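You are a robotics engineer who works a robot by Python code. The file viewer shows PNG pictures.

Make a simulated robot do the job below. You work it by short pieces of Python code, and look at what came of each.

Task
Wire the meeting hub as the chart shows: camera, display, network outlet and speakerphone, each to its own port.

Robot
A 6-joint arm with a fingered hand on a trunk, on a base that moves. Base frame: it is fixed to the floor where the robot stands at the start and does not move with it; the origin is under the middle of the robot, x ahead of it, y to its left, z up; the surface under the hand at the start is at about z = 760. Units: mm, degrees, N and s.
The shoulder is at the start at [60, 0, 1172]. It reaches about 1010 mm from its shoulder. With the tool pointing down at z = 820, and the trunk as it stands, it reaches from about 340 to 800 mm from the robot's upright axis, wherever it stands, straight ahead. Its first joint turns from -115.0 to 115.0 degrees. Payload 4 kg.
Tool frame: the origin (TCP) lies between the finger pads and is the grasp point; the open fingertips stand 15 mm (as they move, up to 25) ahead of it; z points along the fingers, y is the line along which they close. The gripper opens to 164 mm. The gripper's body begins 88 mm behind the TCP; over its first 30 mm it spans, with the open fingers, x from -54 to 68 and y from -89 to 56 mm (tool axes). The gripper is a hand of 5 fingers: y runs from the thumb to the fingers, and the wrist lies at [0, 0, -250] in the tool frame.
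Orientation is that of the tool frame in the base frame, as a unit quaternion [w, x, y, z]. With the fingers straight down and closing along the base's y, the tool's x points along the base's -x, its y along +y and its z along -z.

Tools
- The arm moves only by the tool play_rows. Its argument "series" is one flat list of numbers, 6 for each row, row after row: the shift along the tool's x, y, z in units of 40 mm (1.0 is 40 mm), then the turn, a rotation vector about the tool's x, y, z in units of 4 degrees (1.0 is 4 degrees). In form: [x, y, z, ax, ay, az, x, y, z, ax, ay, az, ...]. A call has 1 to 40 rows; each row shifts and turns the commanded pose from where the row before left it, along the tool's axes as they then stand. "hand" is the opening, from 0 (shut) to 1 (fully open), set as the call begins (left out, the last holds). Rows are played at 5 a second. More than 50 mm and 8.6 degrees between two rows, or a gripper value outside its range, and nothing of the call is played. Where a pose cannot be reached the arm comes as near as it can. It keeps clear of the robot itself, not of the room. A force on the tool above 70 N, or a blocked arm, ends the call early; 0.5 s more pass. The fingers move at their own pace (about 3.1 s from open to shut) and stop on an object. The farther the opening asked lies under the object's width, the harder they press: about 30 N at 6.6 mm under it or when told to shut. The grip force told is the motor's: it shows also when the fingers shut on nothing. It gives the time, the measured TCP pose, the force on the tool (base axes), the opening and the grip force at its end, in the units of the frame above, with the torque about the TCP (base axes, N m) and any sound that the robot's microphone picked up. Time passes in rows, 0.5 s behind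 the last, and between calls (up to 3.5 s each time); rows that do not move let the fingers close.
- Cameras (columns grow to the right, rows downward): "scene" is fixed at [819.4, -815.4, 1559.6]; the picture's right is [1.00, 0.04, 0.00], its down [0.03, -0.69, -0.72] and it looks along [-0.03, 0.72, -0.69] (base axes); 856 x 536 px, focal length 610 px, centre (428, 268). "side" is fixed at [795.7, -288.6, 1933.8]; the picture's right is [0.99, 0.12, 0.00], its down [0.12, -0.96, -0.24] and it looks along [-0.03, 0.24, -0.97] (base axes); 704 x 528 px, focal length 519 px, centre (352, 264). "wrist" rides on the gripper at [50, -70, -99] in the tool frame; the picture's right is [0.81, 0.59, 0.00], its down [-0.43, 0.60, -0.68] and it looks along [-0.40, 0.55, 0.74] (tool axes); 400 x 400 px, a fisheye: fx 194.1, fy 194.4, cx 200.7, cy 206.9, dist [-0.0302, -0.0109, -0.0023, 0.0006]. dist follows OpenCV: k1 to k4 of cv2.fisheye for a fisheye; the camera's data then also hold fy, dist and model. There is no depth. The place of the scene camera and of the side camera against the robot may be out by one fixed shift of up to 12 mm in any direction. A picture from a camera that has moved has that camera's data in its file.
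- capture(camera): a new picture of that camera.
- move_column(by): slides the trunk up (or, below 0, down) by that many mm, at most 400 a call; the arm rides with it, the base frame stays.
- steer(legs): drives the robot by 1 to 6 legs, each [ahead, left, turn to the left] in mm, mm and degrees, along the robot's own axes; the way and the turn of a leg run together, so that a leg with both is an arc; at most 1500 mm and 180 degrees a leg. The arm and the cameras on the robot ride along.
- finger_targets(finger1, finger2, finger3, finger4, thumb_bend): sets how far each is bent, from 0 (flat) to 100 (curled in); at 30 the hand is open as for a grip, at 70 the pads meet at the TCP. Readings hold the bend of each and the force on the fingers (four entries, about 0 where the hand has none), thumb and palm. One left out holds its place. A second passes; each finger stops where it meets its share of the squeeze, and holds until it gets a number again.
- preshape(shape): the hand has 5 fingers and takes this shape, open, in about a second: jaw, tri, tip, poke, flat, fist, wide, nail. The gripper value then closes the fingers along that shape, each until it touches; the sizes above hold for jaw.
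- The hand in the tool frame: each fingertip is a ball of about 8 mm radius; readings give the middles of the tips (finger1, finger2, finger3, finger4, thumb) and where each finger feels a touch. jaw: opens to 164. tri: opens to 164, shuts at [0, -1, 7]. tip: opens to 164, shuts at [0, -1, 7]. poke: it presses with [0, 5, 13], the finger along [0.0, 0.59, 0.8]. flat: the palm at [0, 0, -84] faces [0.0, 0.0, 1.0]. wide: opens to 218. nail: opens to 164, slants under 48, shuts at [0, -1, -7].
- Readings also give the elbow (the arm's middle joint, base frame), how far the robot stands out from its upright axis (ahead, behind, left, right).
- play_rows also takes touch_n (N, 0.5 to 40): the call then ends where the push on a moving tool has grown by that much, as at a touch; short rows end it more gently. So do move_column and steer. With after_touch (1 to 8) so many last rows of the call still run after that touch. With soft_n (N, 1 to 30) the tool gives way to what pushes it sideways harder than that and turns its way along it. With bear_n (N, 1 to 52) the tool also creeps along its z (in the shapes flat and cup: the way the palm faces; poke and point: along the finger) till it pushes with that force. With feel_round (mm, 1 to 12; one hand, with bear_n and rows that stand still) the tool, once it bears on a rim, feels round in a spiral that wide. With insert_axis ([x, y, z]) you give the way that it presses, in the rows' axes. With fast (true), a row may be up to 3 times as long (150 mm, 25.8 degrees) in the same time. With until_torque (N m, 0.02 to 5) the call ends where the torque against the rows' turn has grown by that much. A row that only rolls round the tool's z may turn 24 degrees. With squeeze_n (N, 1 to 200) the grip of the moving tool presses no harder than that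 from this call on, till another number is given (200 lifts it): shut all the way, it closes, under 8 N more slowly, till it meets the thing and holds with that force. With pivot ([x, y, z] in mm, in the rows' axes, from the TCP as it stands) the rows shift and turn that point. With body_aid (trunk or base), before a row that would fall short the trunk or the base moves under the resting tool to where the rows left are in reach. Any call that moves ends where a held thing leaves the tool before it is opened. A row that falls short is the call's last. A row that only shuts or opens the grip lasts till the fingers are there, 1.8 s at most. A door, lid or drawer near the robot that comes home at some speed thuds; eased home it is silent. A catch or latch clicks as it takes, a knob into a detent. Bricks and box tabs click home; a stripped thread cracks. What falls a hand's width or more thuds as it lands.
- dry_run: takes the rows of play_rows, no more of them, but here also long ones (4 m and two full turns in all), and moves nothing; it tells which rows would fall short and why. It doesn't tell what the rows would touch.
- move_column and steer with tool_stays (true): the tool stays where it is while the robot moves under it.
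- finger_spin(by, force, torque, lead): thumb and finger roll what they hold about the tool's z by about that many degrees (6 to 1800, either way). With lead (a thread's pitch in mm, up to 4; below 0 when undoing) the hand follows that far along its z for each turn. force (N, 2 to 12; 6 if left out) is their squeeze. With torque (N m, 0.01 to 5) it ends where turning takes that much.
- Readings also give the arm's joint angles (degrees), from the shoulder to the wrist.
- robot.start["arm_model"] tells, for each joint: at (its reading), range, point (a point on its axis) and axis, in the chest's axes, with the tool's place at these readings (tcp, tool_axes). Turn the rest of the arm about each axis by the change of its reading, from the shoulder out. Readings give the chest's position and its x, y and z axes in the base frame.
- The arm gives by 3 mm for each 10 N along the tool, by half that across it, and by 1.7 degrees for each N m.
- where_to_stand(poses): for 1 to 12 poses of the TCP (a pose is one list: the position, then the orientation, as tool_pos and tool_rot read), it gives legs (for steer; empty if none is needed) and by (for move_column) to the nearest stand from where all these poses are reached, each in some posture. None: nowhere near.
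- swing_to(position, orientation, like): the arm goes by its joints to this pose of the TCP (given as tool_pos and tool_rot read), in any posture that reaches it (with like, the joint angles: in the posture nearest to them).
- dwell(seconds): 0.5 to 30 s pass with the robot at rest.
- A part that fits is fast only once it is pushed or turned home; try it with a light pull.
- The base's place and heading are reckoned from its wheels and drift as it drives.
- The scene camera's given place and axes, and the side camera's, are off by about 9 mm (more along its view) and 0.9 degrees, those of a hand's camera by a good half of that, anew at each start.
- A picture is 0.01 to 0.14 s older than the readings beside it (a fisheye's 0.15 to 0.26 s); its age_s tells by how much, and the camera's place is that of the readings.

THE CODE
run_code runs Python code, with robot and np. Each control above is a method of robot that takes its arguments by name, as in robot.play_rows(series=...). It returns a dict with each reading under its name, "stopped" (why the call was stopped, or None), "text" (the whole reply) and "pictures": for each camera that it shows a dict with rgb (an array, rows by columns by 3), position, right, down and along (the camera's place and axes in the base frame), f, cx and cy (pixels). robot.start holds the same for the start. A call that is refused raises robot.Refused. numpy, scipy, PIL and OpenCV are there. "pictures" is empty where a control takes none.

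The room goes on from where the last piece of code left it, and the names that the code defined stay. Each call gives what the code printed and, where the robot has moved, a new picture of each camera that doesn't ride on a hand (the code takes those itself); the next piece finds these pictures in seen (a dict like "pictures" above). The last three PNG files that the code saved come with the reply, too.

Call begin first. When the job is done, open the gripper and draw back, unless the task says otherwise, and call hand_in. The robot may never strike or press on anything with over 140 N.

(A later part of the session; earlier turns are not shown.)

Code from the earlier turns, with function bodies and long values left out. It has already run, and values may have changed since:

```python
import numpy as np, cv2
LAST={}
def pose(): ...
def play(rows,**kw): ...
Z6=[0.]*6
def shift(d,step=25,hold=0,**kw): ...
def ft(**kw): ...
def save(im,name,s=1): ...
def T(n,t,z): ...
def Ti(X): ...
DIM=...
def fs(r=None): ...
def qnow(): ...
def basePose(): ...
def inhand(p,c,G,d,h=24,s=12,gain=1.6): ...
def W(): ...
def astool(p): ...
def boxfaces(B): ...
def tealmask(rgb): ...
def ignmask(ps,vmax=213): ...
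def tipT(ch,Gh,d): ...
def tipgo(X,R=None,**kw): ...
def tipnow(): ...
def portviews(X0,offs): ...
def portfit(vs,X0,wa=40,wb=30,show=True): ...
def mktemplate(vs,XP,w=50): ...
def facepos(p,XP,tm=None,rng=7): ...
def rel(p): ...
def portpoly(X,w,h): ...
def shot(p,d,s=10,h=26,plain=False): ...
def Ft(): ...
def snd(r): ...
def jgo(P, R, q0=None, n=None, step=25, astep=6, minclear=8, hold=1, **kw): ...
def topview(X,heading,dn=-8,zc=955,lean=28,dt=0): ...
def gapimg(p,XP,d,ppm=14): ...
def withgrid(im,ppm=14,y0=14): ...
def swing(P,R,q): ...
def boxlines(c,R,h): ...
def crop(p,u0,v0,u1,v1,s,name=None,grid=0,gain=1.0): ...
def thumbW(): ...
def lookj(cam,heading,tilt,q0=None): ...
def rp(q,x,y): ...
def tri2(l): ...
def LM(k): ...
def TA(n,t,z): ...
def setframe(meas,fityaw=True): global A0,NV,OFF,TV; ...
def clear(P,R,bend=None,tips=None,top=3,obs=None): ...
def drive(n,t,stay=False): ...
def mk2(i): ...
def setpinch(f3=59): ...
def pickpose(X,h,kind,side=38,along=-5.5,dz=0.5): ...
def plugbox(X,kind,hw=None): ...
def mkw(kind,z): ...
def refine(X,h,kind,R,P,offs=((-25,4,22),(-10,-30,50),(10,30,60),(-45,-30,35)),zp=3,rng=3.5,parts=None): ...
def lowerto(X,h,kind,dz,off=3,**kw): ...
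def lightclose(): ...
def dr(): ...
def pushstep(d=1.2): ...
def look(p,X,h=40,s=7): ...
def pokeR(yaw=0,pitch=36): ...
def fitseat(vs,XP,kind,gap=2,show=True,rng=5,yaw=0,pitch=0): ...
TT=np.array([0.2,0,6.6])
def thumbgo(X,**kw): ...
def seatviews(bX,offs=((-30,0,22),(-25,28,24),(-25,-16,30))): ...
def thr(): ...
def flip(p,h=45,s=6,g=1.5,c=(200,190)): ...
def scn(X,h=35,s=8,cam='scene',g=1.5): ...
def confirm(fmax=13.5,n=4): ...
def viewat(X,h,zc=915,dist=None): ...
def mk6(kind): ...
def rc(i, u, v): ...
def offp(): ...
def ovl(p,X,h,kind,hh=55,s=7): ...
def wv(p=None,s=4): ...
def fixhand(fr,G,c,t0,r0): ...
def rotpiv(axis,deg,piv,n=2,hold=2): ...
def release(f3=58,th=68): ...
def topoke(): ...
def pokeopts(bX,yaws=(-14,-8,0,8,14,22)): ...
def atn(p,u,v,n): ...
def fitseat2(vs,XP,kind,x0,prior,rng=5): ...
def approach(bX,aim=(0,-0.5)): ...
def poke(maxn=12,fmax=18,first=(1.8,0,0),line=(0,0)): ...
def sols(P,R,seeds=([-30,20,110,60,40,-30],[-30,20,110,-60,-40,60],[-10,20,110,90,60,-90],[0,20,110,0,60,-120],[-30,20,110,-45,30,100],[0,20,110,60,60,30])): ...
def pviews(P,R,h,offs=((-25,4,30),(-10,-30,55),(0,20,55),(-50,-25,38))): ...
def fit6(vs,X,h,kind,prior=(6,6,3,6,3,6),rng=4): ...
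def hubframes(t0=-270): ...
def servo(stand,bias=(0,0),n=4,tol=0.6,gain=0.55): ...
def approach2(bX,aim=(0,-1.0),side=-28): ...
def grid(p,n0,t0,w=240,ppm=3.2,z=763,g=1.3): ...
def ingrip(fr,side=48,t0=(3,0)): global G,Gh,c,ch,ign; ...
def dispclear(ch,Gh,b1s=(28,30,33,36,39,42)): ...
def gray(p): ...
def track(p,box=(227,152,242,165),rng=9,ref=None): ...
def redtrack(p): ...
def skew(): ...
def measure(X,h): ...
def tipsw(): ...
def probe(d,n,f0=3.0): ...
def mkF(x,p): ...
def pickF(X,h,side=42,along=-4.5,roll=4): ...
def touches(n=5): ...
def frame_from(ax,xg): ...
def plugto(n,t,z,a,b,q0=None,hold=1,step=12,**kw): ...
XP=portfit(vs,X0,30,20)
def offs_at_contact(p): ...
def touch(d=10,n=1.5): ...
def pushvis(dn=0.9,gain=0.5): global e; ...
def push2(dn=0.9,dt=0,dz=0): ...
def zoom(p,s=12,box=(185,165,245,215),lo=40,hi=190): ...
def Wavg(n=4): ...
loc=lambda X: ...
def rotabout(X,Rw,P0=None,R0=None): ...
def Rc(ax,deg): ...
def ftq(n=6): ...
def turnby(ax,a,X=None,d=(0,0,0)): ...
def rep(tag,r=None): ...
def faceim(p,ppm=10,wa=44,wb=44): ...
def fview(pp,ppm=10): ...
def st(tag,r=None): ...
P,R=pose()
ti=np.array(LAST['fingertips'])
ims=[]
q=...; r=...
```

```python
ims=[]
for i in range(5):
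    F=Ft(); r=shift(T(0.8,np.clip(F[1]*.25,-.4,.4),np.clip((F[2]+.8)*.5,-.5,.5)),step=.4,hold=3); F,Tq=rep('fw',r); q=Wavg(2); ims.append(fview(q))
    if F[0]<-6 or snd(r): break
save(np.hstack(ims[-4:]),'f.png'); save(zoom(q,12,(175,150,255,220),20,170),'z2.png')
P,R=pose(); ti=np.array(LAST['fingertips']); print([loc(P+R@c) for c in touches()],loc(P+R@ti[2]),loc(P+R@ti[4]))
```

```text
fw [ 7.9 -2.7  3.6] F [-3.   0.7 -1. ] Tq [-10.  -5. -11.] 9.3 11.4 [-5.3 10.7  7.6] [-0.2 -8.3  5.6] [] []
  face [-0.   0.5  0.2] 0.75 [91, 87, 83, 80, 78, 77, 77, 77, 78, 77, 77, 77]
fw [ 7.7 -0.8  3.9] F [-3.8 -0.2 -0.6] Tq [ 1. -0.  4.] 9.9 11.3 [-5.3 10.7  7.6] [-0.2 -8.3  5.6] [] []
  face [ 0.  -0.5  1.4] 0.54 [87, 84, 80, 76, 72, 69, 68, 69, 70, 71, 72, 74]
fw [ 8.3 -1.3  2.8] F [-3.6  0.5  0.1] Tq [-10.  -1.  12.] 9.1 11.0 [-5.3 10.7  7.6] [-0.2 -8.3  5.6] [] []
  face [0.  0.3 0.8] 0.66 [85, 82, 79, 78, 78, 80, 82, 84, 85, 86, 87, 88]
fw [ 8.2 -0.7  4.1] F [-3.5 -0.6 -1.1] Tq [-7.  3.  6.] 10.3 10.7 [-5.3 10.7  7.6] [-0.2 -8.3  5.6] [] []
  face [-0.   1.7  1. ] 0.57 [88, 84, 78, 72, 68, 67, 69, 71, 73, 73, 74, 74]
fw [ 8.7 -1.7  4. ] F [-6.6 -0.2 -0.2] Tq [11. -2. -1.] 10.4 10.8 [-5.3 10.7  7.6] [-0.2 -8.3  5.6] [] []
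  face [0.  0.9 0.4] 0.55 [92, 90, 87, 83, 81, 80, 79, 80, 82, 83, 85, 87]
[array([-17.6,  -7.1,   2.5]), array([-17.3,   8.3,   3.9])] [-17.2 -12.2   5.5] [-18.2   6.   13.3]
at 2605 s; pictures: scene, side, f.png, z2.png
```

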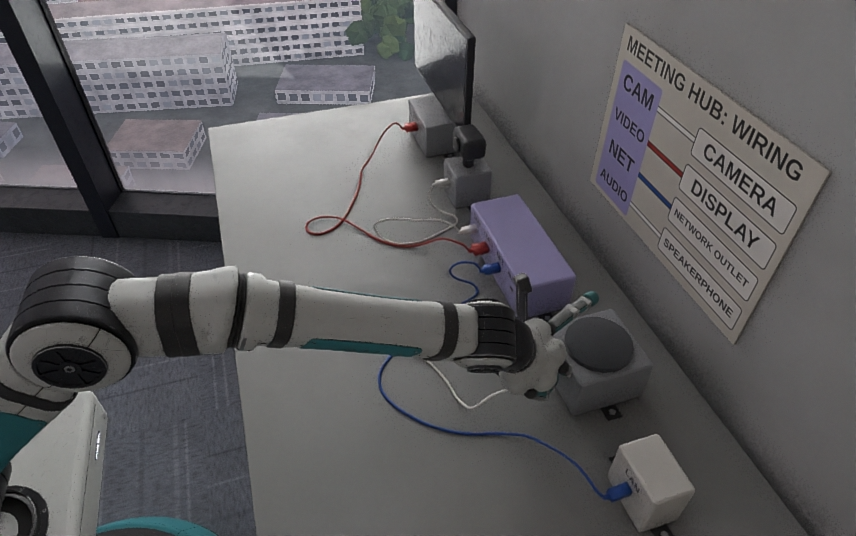

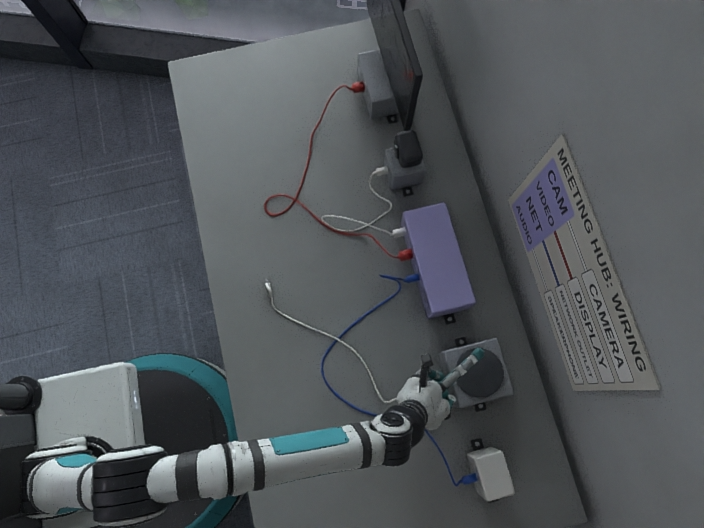

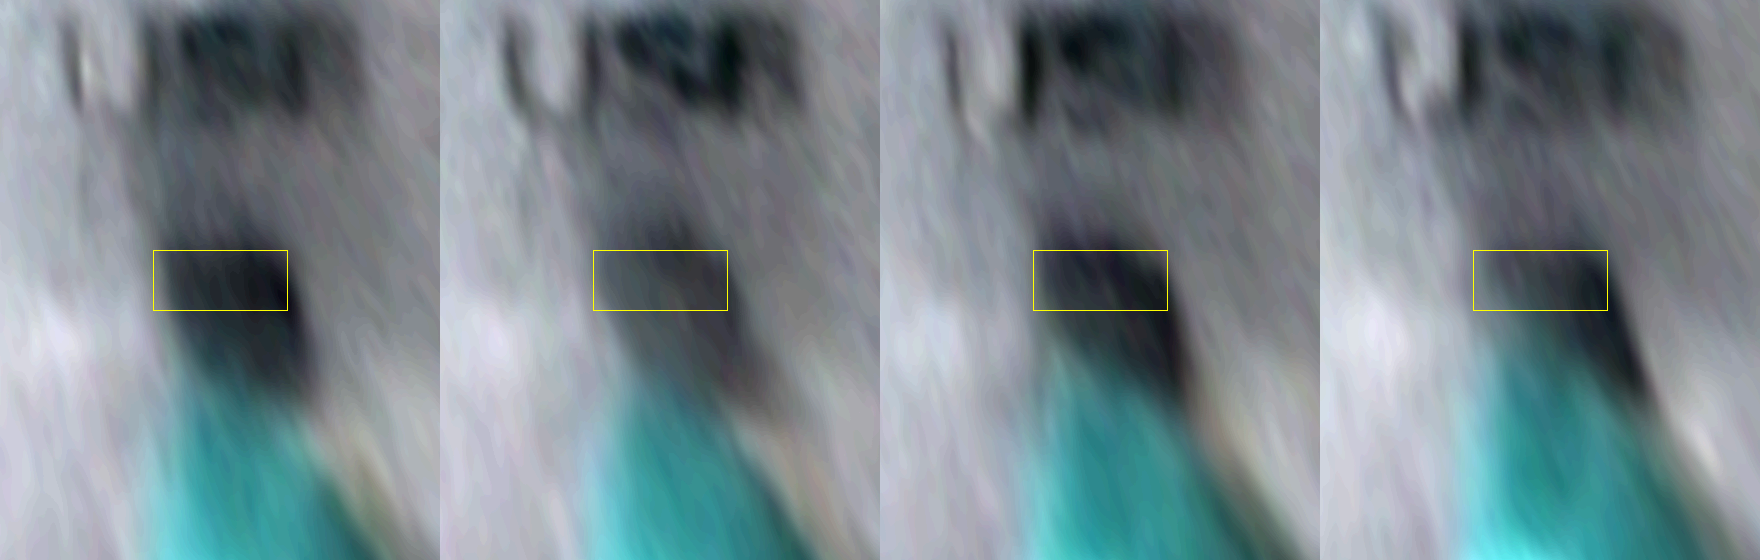

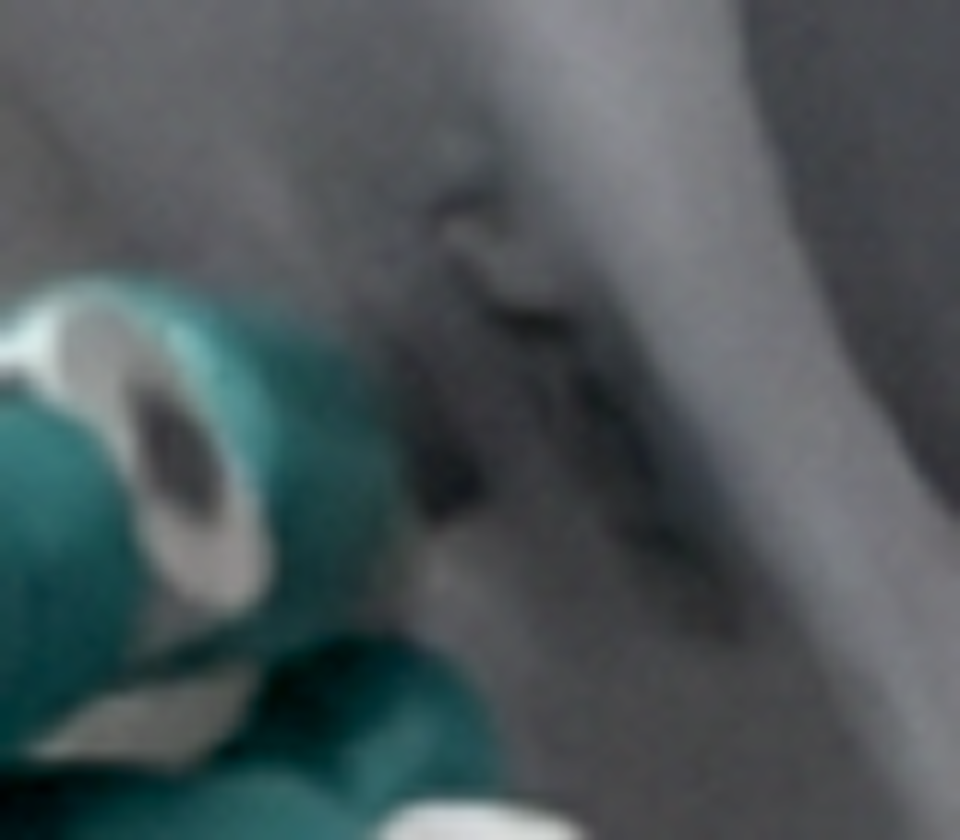

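```python
ims=[]; zs=[]
for i in range(5):
    F=Ft(); r=shift(T(0.9,np.clip(F[1]*.25,-.4,.4),np.clip((F[2]+.3)*.4,-.4,.4)),step=.45,hold=3); s=snd(r); F,Tq=rep('fw',r); q=Wavg(2); ims.append(fview(q)); zs.append(zoom(q,7,(180,165,240,220),20,150))
    if F[0]<-10 or s: break
save(np.hstack(ims[-4:]),'f.png'); save(np.hstack(zs[-4:]),'z2.png')
P,R=pose(); ti=np.array(LAST['fingertips']); print([loc(P+R@c) for c in touches()],loc(P+R@ti[2]),loc(P+R@ti[4]))
```

```text
fw [ 9.6 -1.5  4. ] F [-6.1  0.9 -0. ] Tq [ -3. -19.  -7.] 10.0 10.8 [-6.1 10.2  7. ] [-0.2 -8.3  5.6] [] []
  face [-0.   1.7  2.1] 0.65 [100, 96, 90, 83, 78, 75, 74, 74, 75, 77, 79, 83]
fw [10.6 -1.   3.6] F [-6.2  0.1  0.1] Tq [ 24. -17.   3.] 10.4 10.0 [-6.1 10.2  7. ] [-0.2 -8.3  5.6] [] []
  face [-0.   1.8  2.3] 0.56 [97, 95, 90, 85, 80, 76, 75, 76, 78, 80, 83, 86]
fw [10.1 -0.3  4.6] F [-7.2  0.   0.6] Tq [  4. -26.  -2.] 10.5 10.9 [-6.1 10.2  7. ] [-0.2 -8.3  5.6] [] []
  face [0.  0.2 1.8] 0.62 [94, 93, 88, 81, 74, 70, 70, 72, 76, 81, 86, 89]
fw [11.6 -1.9  4.5] F [-8.8  0.4  1.1] Tq [  9. -13. -14.] 10.7 11.1 [-7.8  9.3  6.9] [-0.2 -8.3  5.6] [] []
  face [0.  1.7 3.6] 0.64 [81, 79, 78, 78, 79, 82, 86, 92, 96, 98, 100, 101]
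fw [12.9 -1.7  5.7] F [-8.  -0.1  0.1] Tq [  4. -25.  14.] 11.1 10.7 [-7.8  9.3  6.9] [-0.2 -8.3  5.6] [] []
  face [ 0.  -0.8 -0.9] 0.61 [85, 86, 86, 87, 89, 93, 98, 102, 104, 105, 106, 107]
[array([-14.3,  -5.9,   3.7]), array([-12.7,   9. ,   4.8])] [-15.7 -11.1   6.5] [-14.   6.  15.]
at 2628 s; pictures: scene, side, f.png, z2.png
```

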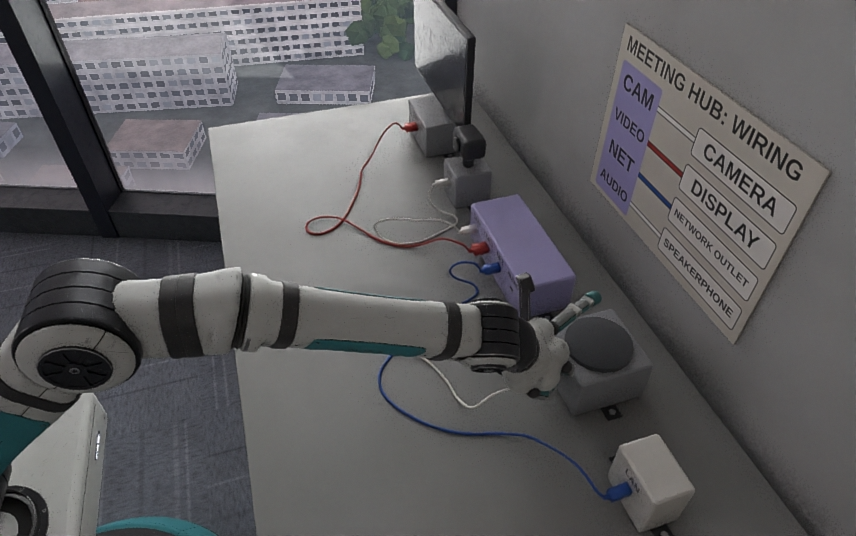

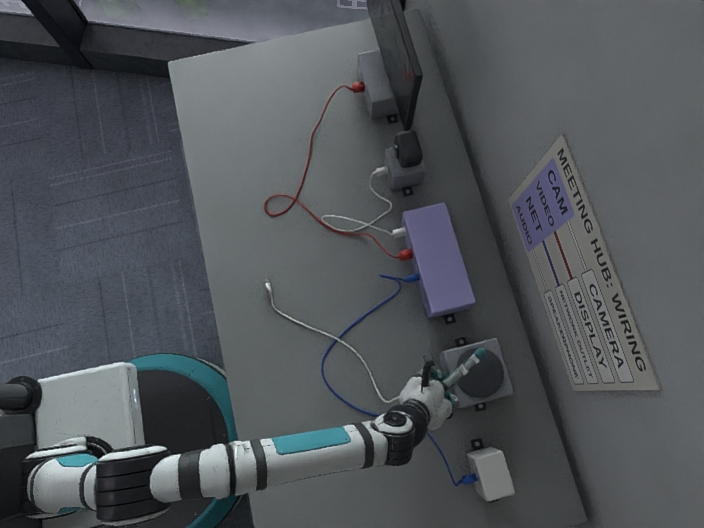

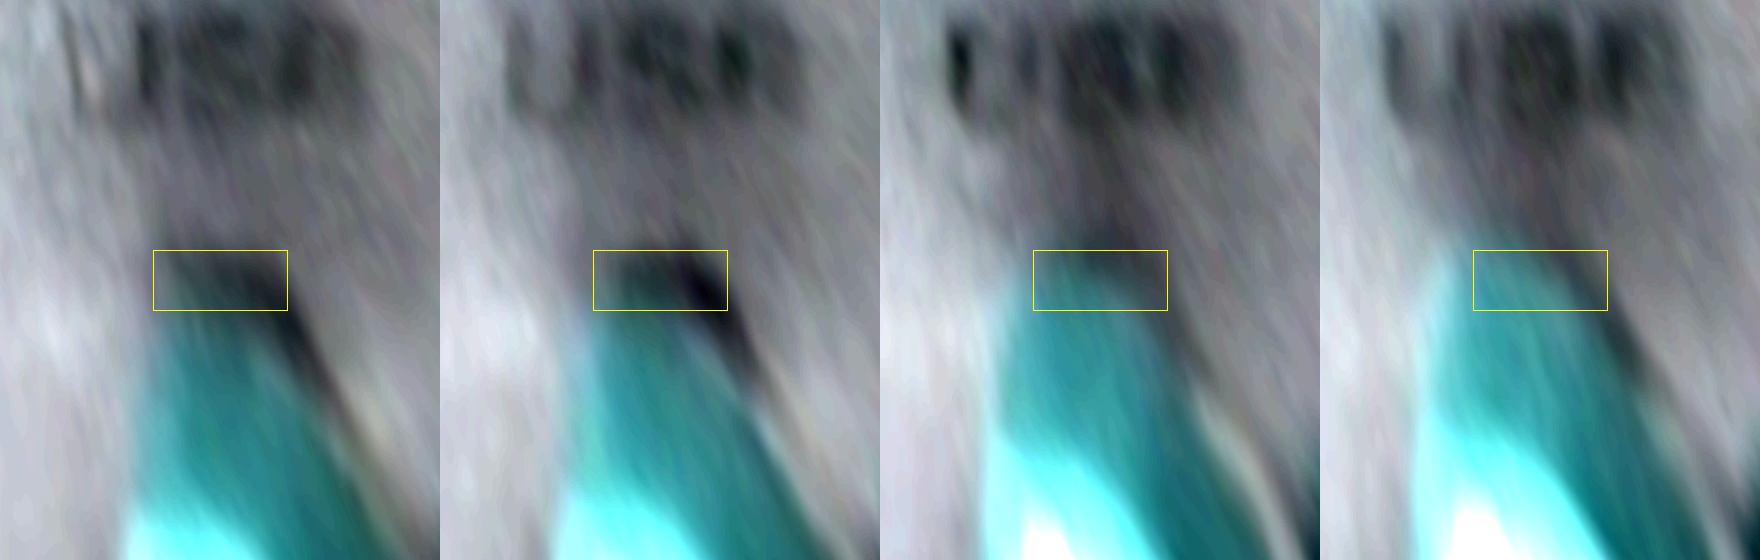

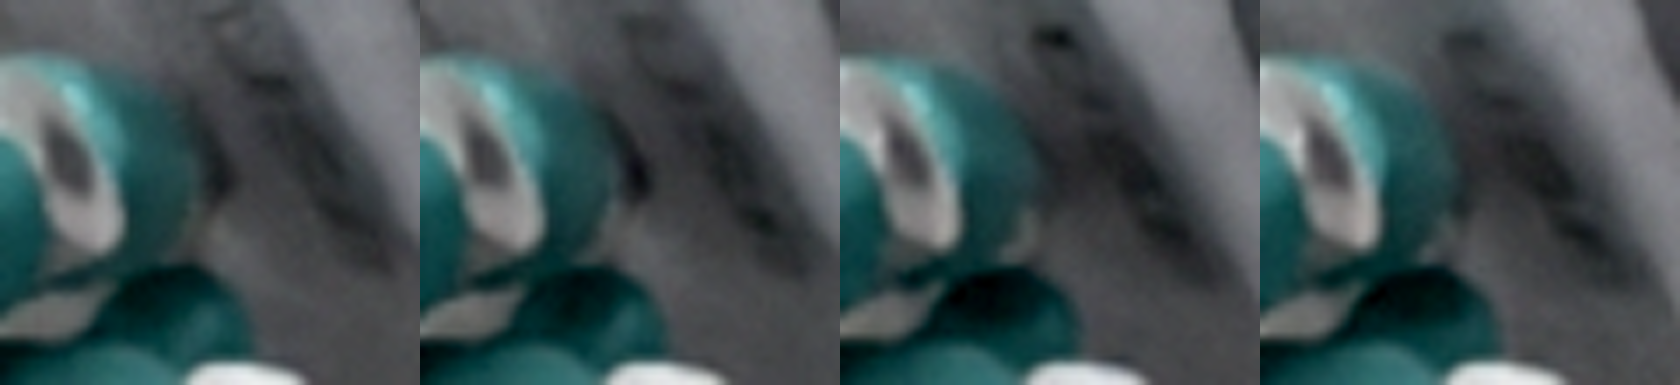

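```python
ims=[]; zs=[]
print(clear(*pose(),top=4))
for i in range(4):
    F=Ft(); r=shift(T(0.9,np.clip(F[1]*.25,-.4,.4),-0.25),step=.45,hold=3); s=snd(r); F,Tq=rep('fw',r); print('   ',LAST['finger forces'],clear(*pose(),top=2)); q=Wavg(2); zs.append(zoom(q,7,(180,165,240,220),20,150))
    if F[0]<-12 or s or max(LAST['finger forces'][:2])>1: break
save(np.hstack(zs[-4:]),'z2.png')
P,R=pose(); ti=np.array(LAST['fingertips']); print([loc(P+R@c) for c in touches()],loc(P+R@ti[2]),loc(P+R@ti[4]))
```

```text
[('spk', 'f5tip', 4.9), ('spk', 'f3tip', 6.6), ('spk', 'f2prox', 9.7), ('spk', 'f2mid', 9.7)]
fw [12.6 -1.1  5.1] F [-9.  -0.  -0.3] Tq [  7. -41.  12.] 11.0 10.5 [-7.8  9.3  6.9] [-0.2 -8.3  5.6] [] []
    [0.0, 0.0, 11.0, 0.0, 10.5, 0.0] [('spk', 'f5tip', 5.2), ('spk', 'f3tip', 6.9)]
fw [12.9 -1.2  5.1] F [-9.1 -0.1 -0.4] Tq [ -4. -41.  20.] 11.2 10.3 [-7.8  9.3  6.9] [-0.2 -8.3  5.6] [] []
    [0.0, 0.1, 11.2, 0.0, 10.3, 0.1] [('spk', 'f5tip', 5.0), ('spk', 'f3tip', 6.7)]
fw [15.6 -1.3  4.5] F [-9.  -0.4 -0.4] Tq [ 14. -44.   5.] 11.8 10.2 [-9.   9.7  7.6] [-0.2 -8.3  5.6] [] []
    [0.0, 0.0, 11.8, 0.0, 10.2, 0.0] [('spk', 'f5tip', 2.2), ('spk', 'f3tip', 4.4)]
fw [15.3 -0.3  4.4] F [-9.3  0.3  0.1] Tq [  2. -29.   8.] 11.2 10.2 [-8.5  8.3  6.8] [ 0.5 -8.8  6.6] [] []
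    [0.0, 0.1, 11.2, 0.1, 10.2, 0.1] [('spk', 'f5tip', 1.5), ('spk', 'f3tip', 5.0)]
[array([-12.4,  -4.8,   3.3]), array([-10.4,  11.1,   3.8])] [-14.1  -8.8   5. ] [-10.5   8.2  13.4]
at 2646 s; pictures: scene, side, z2.png
```

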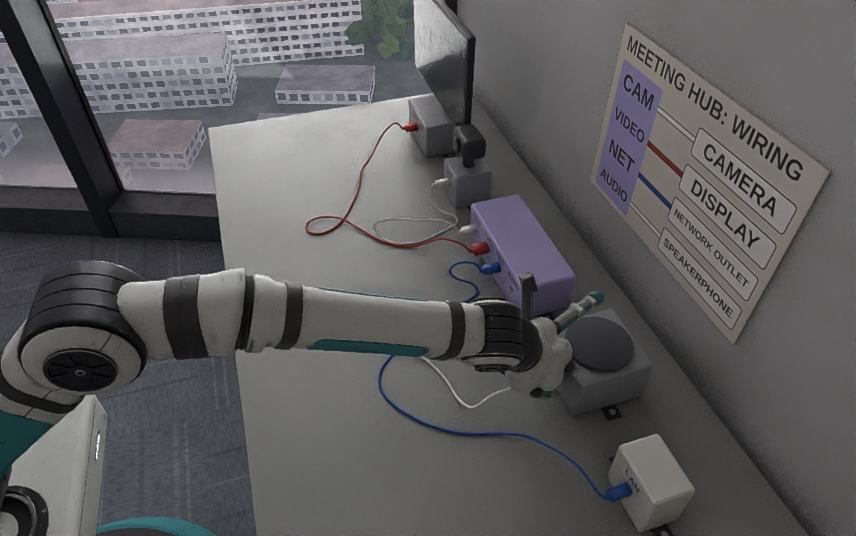

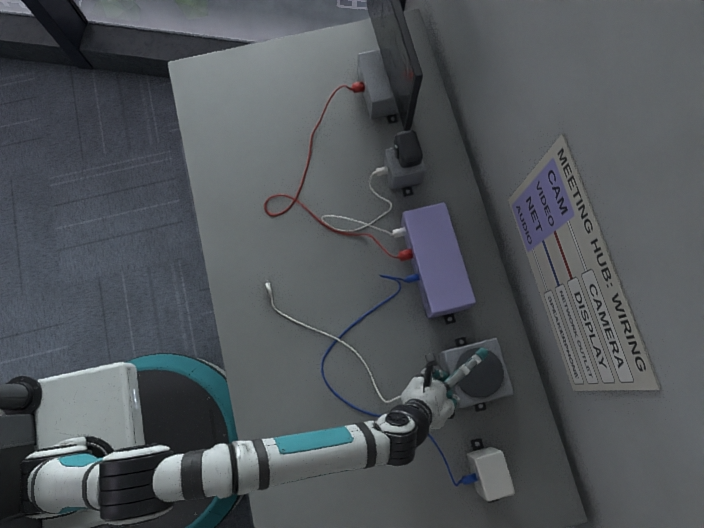

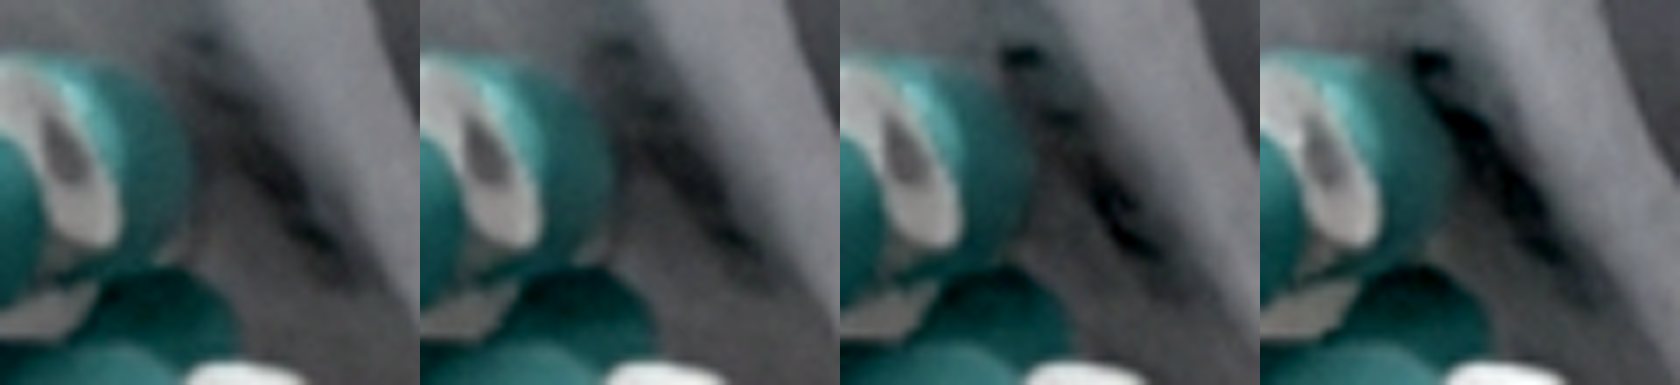

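```python
for i in range(8):
    r=shift(T(-0.7,0,0),step=.35,hold=3); st('back',r)
    if Ft()[0]>1.2: break
rep('now'); q=Wavg(2); save(zoom(q,12,(175,150,255,220),20,170),'z2.png')
```

```text
back [15.4 -0.3  4.4] [-7.5 -0.5 -0.2] 11.5 10.0 20.5 [] None
back [15.2 -0.3  4.5] [-4.7 -0.7 -0.5] 11.5 9.6 19.2 [] None
back [15.1 -0.2  4.3] [-4.5 -1.   0.6] 11.1 9.5 19.2 [] None
back [16.7 -0.5  5.6] [-2.1 -1.5  0.3] 10.8 8.9 19.2 [] None
back [14.9 -1.5  2.8] [-0.7 -0.1 -0.4] 8.6 9.2 19.5 [] None
back [14.9 -1.5  2.8] [-0.8  0.1 -1.2] 8.6 9.4 19.5 [] None
back [14.8 -1.3  3. ] [-0.2 -1.8 -1.9] 10.0 8.7 20.5 [] None
back [13.5 -0.7  3. ] [ 0.7 -0.9 -1.6] 9.2 8.8 21.0 [] None
now [13.3 -0.7  3. ] F [ 0.8 -0.4 -1.8] Tq [30. -5. -0.] 9.1 8.9 [-6.3 12.3  7.4] [ 0.4 -7.6  6.2]  []
at 2658 s; pictures: scene, side, z2.png
```

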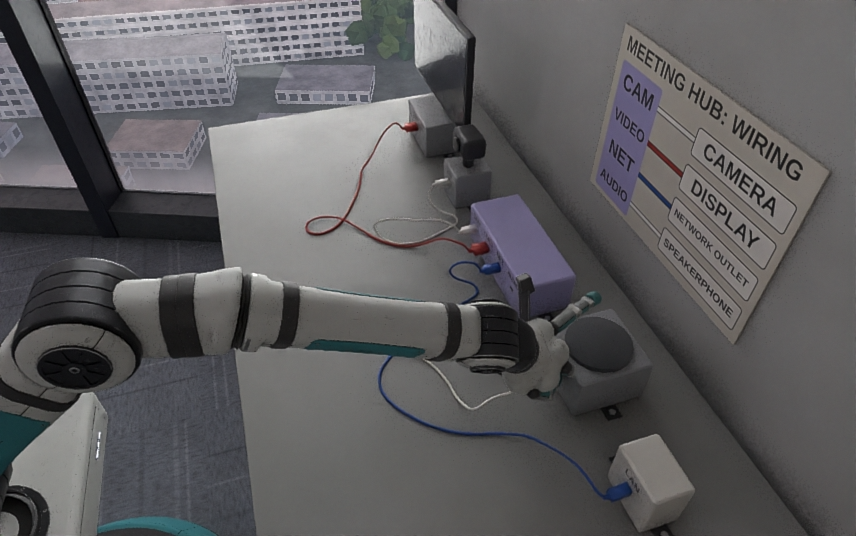

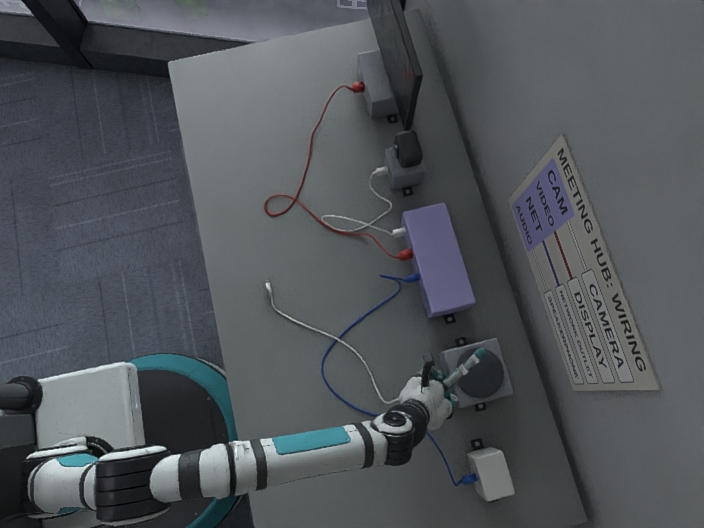

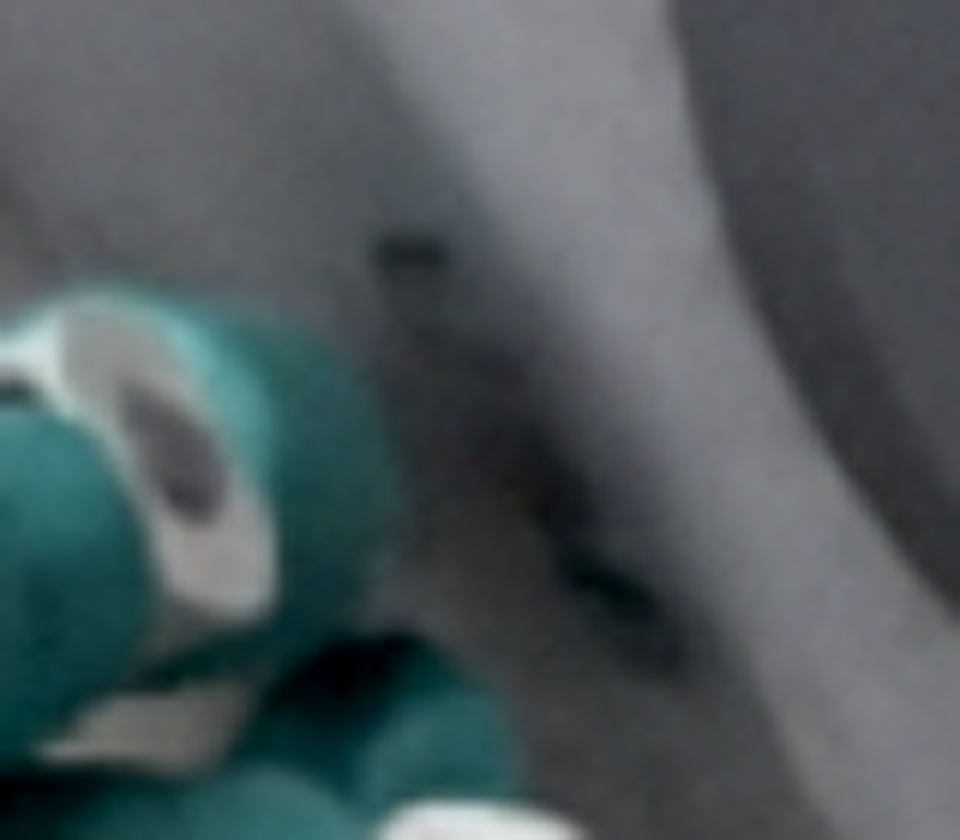

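```python
r=shift(T(0.6,0,-0.6),step=.35,hold=3); st('null',r)
r=play([Z6]*3,squeeze_n=8); fs()
r=ft(finger3=57,thumb_bend=65); fs(); r=play([Z6]*2); fs(); print(Ft(),snd(r))
q=Wavg(2); save(zoom(q,10,(165,150,255,235),20,170),'z2.png'); print(clear(*pose(),top=4))
```

```text
null [13.2 -0.9  2.6] [-1.8  1.  -0.6] 7.8 9.6 21.0 [] None
bend [0.0, 89.0, 67.0, 100.0, 70.0] f3 [-5.7 10.3  7.3] th [ 0.4 -7.6  6.2] dist 18.9 skew 3 ff [0.1, 0.0, 8.2, 0.0, 8.8, 0.0] F [-2.47, -0.36, -0.64]
bend [9.0, 89.0, 65.0, 100.0, 69.0] f3 [-11.   16.3   7.1] th [  0.5 -21.1   8. ] dist 39.1 skew -1 ff [0.0, 0.0, 0.0, 0.0, 0.0, 0.0] F [-0.43, -0.5, -0.13]
bend [9.0, 89.0, 62.0, 100.0, 66.0] f3 [-14.8  20.7   6.7] th [  0.2 -15.9   5.4] dist 39.6 skew 2 ff [0.0, 0.0, 0.1, 0.1, 0.0, 0.0] F [0.03, 0.01, 0.18]
[ 0.03 -0.    0.18] []
[('spk', 'f5tip', 6.6), ('spk', 'f2prox', 8.3), ('spk', 'f2mid', 8.3), ('spk', 'f3tip', 10.1)]
at 2662 s; pictures: scene, side, z2.png
```

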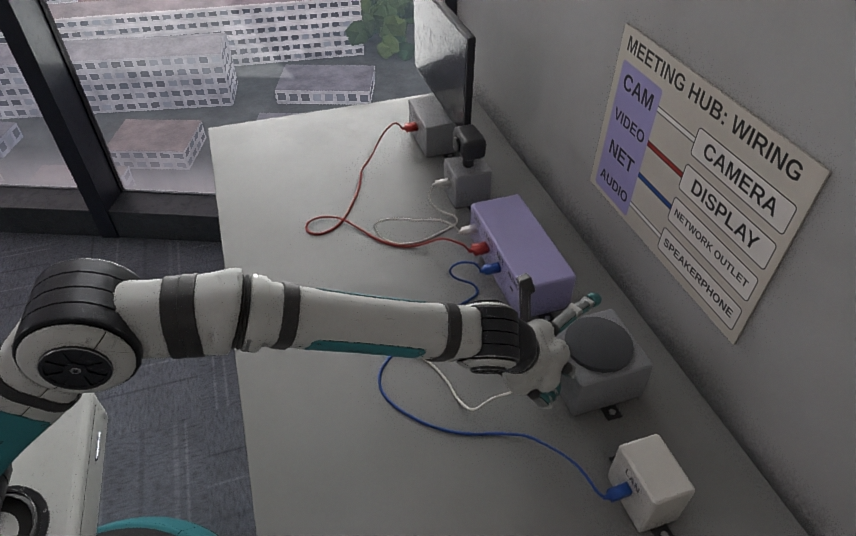

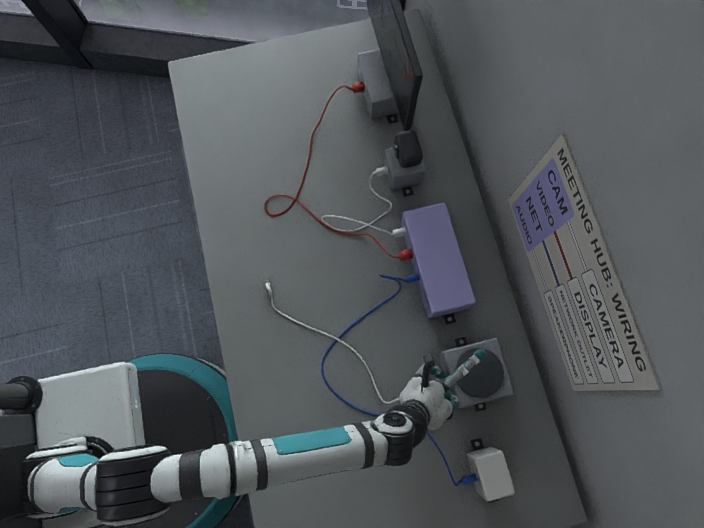

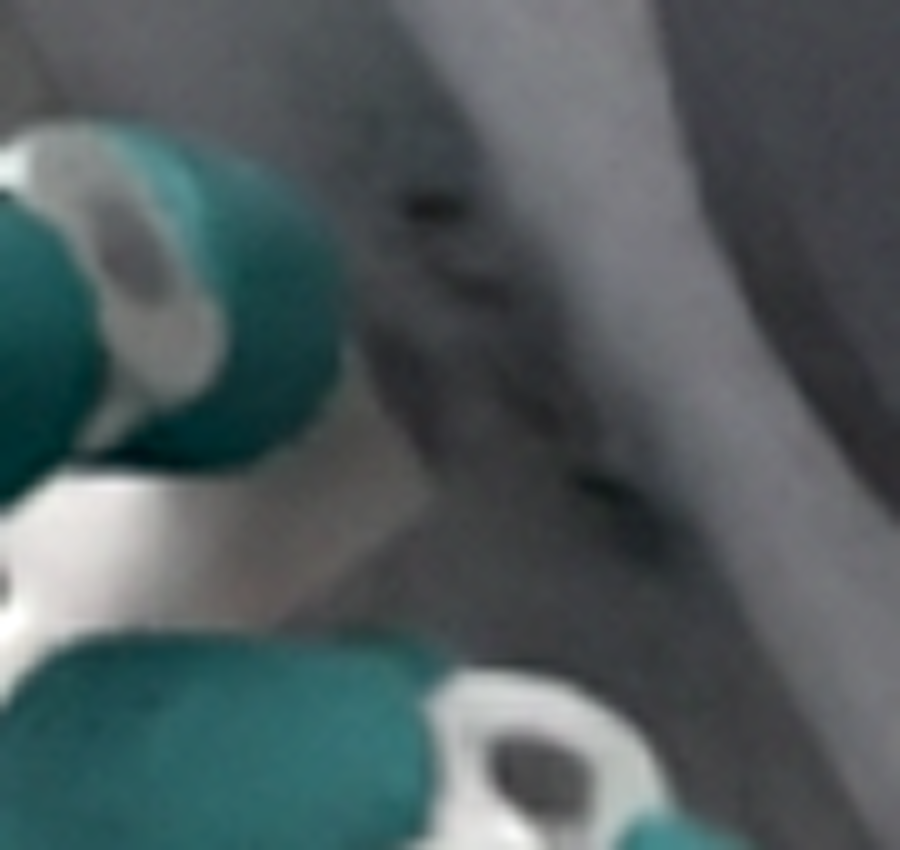

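```python
r=shift(T(-8,0,22),step=3,touch_n=2.5); print(r['stopped'],Ft().round(1))
q1=W()
r=shift(T(-45,0,60),step=12,hold=1); print(r['stopped'],Ft().round(1))
q2=W(); save(np.hstack([zoom(q1,6,(130,150,260,270),20,200),cv2.resize(q2['rgb'],(720,720))]),'z2.png')
print(clear(*pose(),top=4), qnow().round(), Ti(pose()[0]))
```

```text
None [-0.6 -0.1  1. ]
None [-1.2 -0.6  0.3]
[('spk', 'f3tip', 71.6), ('spk', 'f5tip', 77.8), ('spk', 'f3mid', 92.1), ('spk', 'f2mid', 99.3)] [ 5. 26. 81. 28. 42. 59.] [ 784.73 -559.28  902.1 ]
at 2666 s; pictures: scene, side, z2.png
```

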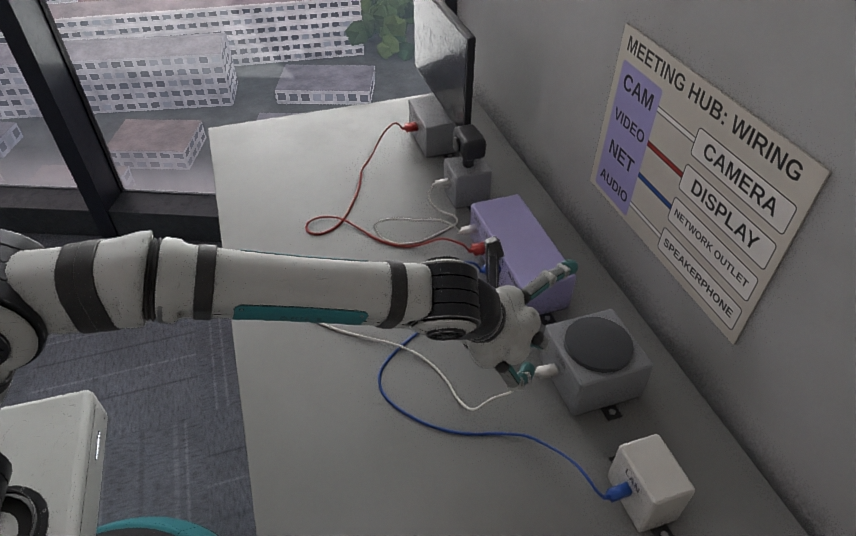

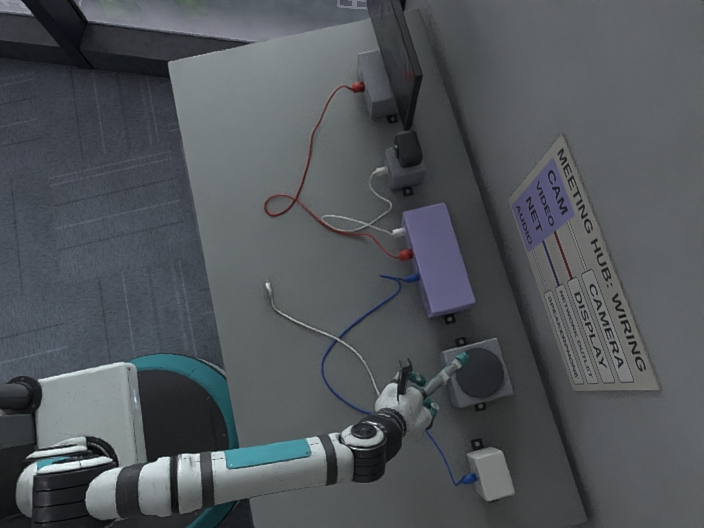

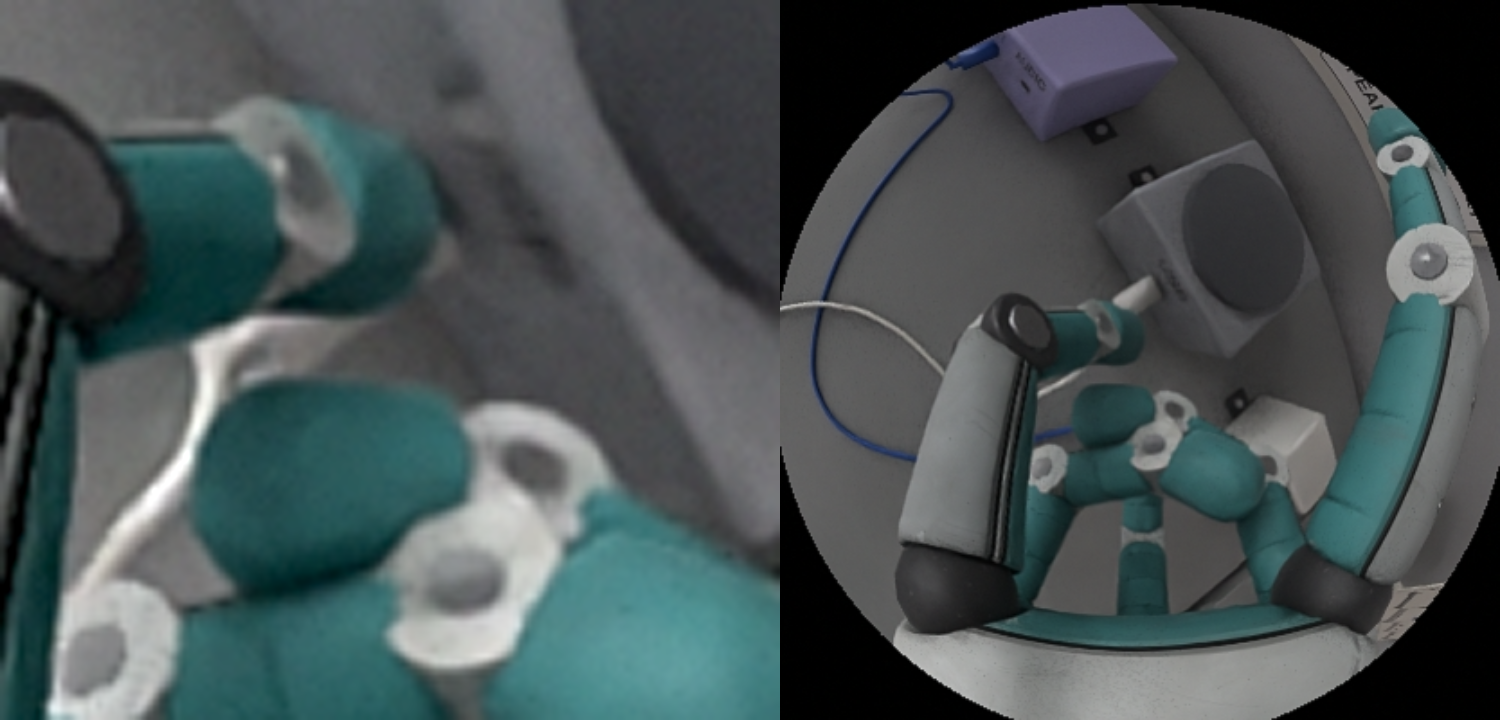

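```python
r=shift(T(-30,0,30),step=15,hold=1)
topoke(); print(TT)
bX=XP+T(-41,0,0); pokeopts(bX)
```

```text
[76.0, 76.0, 76.0, 76.0, 83.0] [-0.1, -0.1, 7.2]
[0.2 0.  6.6]
-14 [[-8.0, 17.0, 104.0, 112.0, -17.0, -101.0], [-7.0, 24.0, 103.0, 95.0, -16.0, -84.0], [-7.0, 29.0, 97.0, 95.0, -16.0, -83.0]] [('table', 'f5prox', 26.6), ('table', 'f5mid', 26.6), ('table', 'cam', 28.7)]
-8 [[-5.0, 16.0, 105.0, 119.0, -11.0, -112.0], [-5.0, 23.0, 104.0, 90.0, -9.0, -83.0], [-5.0, 29.0, 98.0, 89.0, -9.0, -82.0]] [('table', 'f5prox', 26.6), ('table', 'f5mid', 26.6), ('table', 'cam', 28.7)]
0 [[-2.0, 16.0, 106.0, -2.0, 4.0, 2.0], [-2.0, 22.0, 104.0, 9.0, -1.0, -9.0], [-2.0, 28.0, 99.0, 7.0, -1.0, -6.0]] [('table', 'f5prox', 26.6), ('table', 'f5mid', 26.6), ('table', 'cam', 28.7)]
8 [[1.0, 16.0, 105.0, 61.0, 10.0, -67.0], [1.0, 23.0, 104.0, 90.0, 9.0, -97.0], [1.0, 29.0, 98.0, 91.0, 9.0, -98.0]] [('table', 'f5prox', 26.6), ('table', 'f5mid', 26.6), ('table', 'cam', 28.7)]
14 [[4.0, 17.0, 104.0, 68.0, 17.0, -79.0], [4.0, 24.0, 103.0, 85.0, 16.0, -96.0], [3.0, 29.0, 97.0, 85.0, 15.0, -97.0]] [('table', 'f5prox', 26.6), ('table', 'f5mid', 26.6), ('table', 'cam', 28.7)]
22 [[7.0, 19.0, 102.0, 69.0, 26.0, -86.0], [6.0, 25.0, 100.0, 79.0, 24.0, -97.0], [6.0, 31.0, 94.0, 79.0, 24.0, -97.0]] [('table', 'f5prox', 26.6), ('table', 'f5mid', 26.6), ('table', 'cam', 28.7)]
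at 2682 s; pictures: scene, side
```

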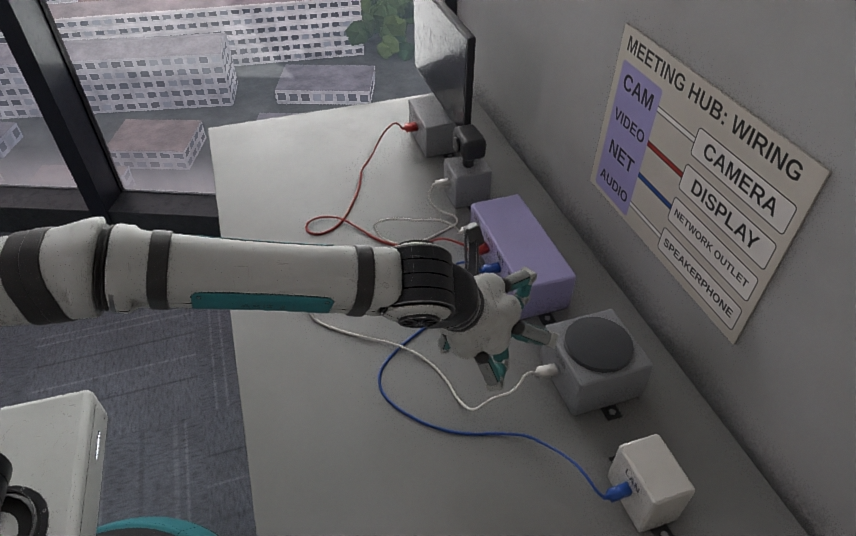

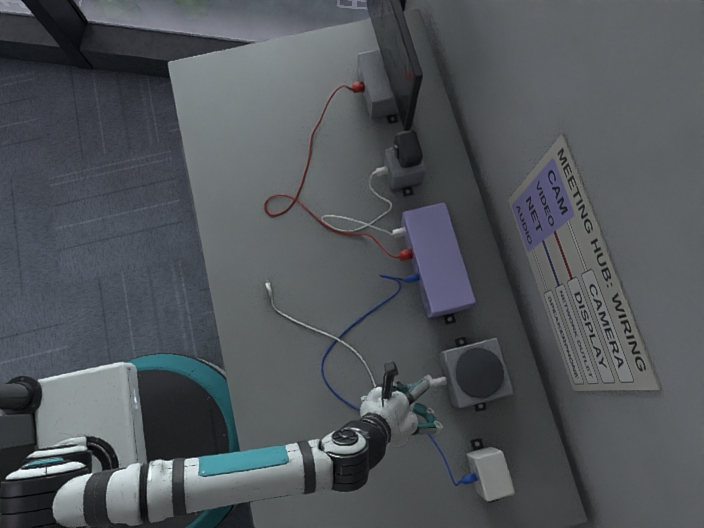

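```python
kind='white'; D=DIM[kind]
RP=pokeR(14,36)
r=jgo(bX+T(-55,-10,85)-RP@TT,RP,np.array([4,17,104,68,17,-79.])); print(qnow().round(),r['stopped'])
vs2=seatviews(bX,((-25,25,50),(-25,-20,42),(-25,-55,55),(-25,-75,40),(-28,-30,28)))
bX=fitseat2(vs2,XP,kind,[3,0,0,-2,0],[3,3,3,6,5]); print(loc(bX))
save(cv2.resize(vs2[1]['rgb'],(800,800)),'w.png')
```

```text
[  5.  15. 104.  65.  19. -76.] None
n 104 med abs 0.35 rms 0.74
gap,t,z,yaw,pitch [ 3.46  0.99  1.76 -0.4   0.95]
[-40.4   1.3   2.4]
at 2696 s; pictures: scene, side, fit.png, w.png
```

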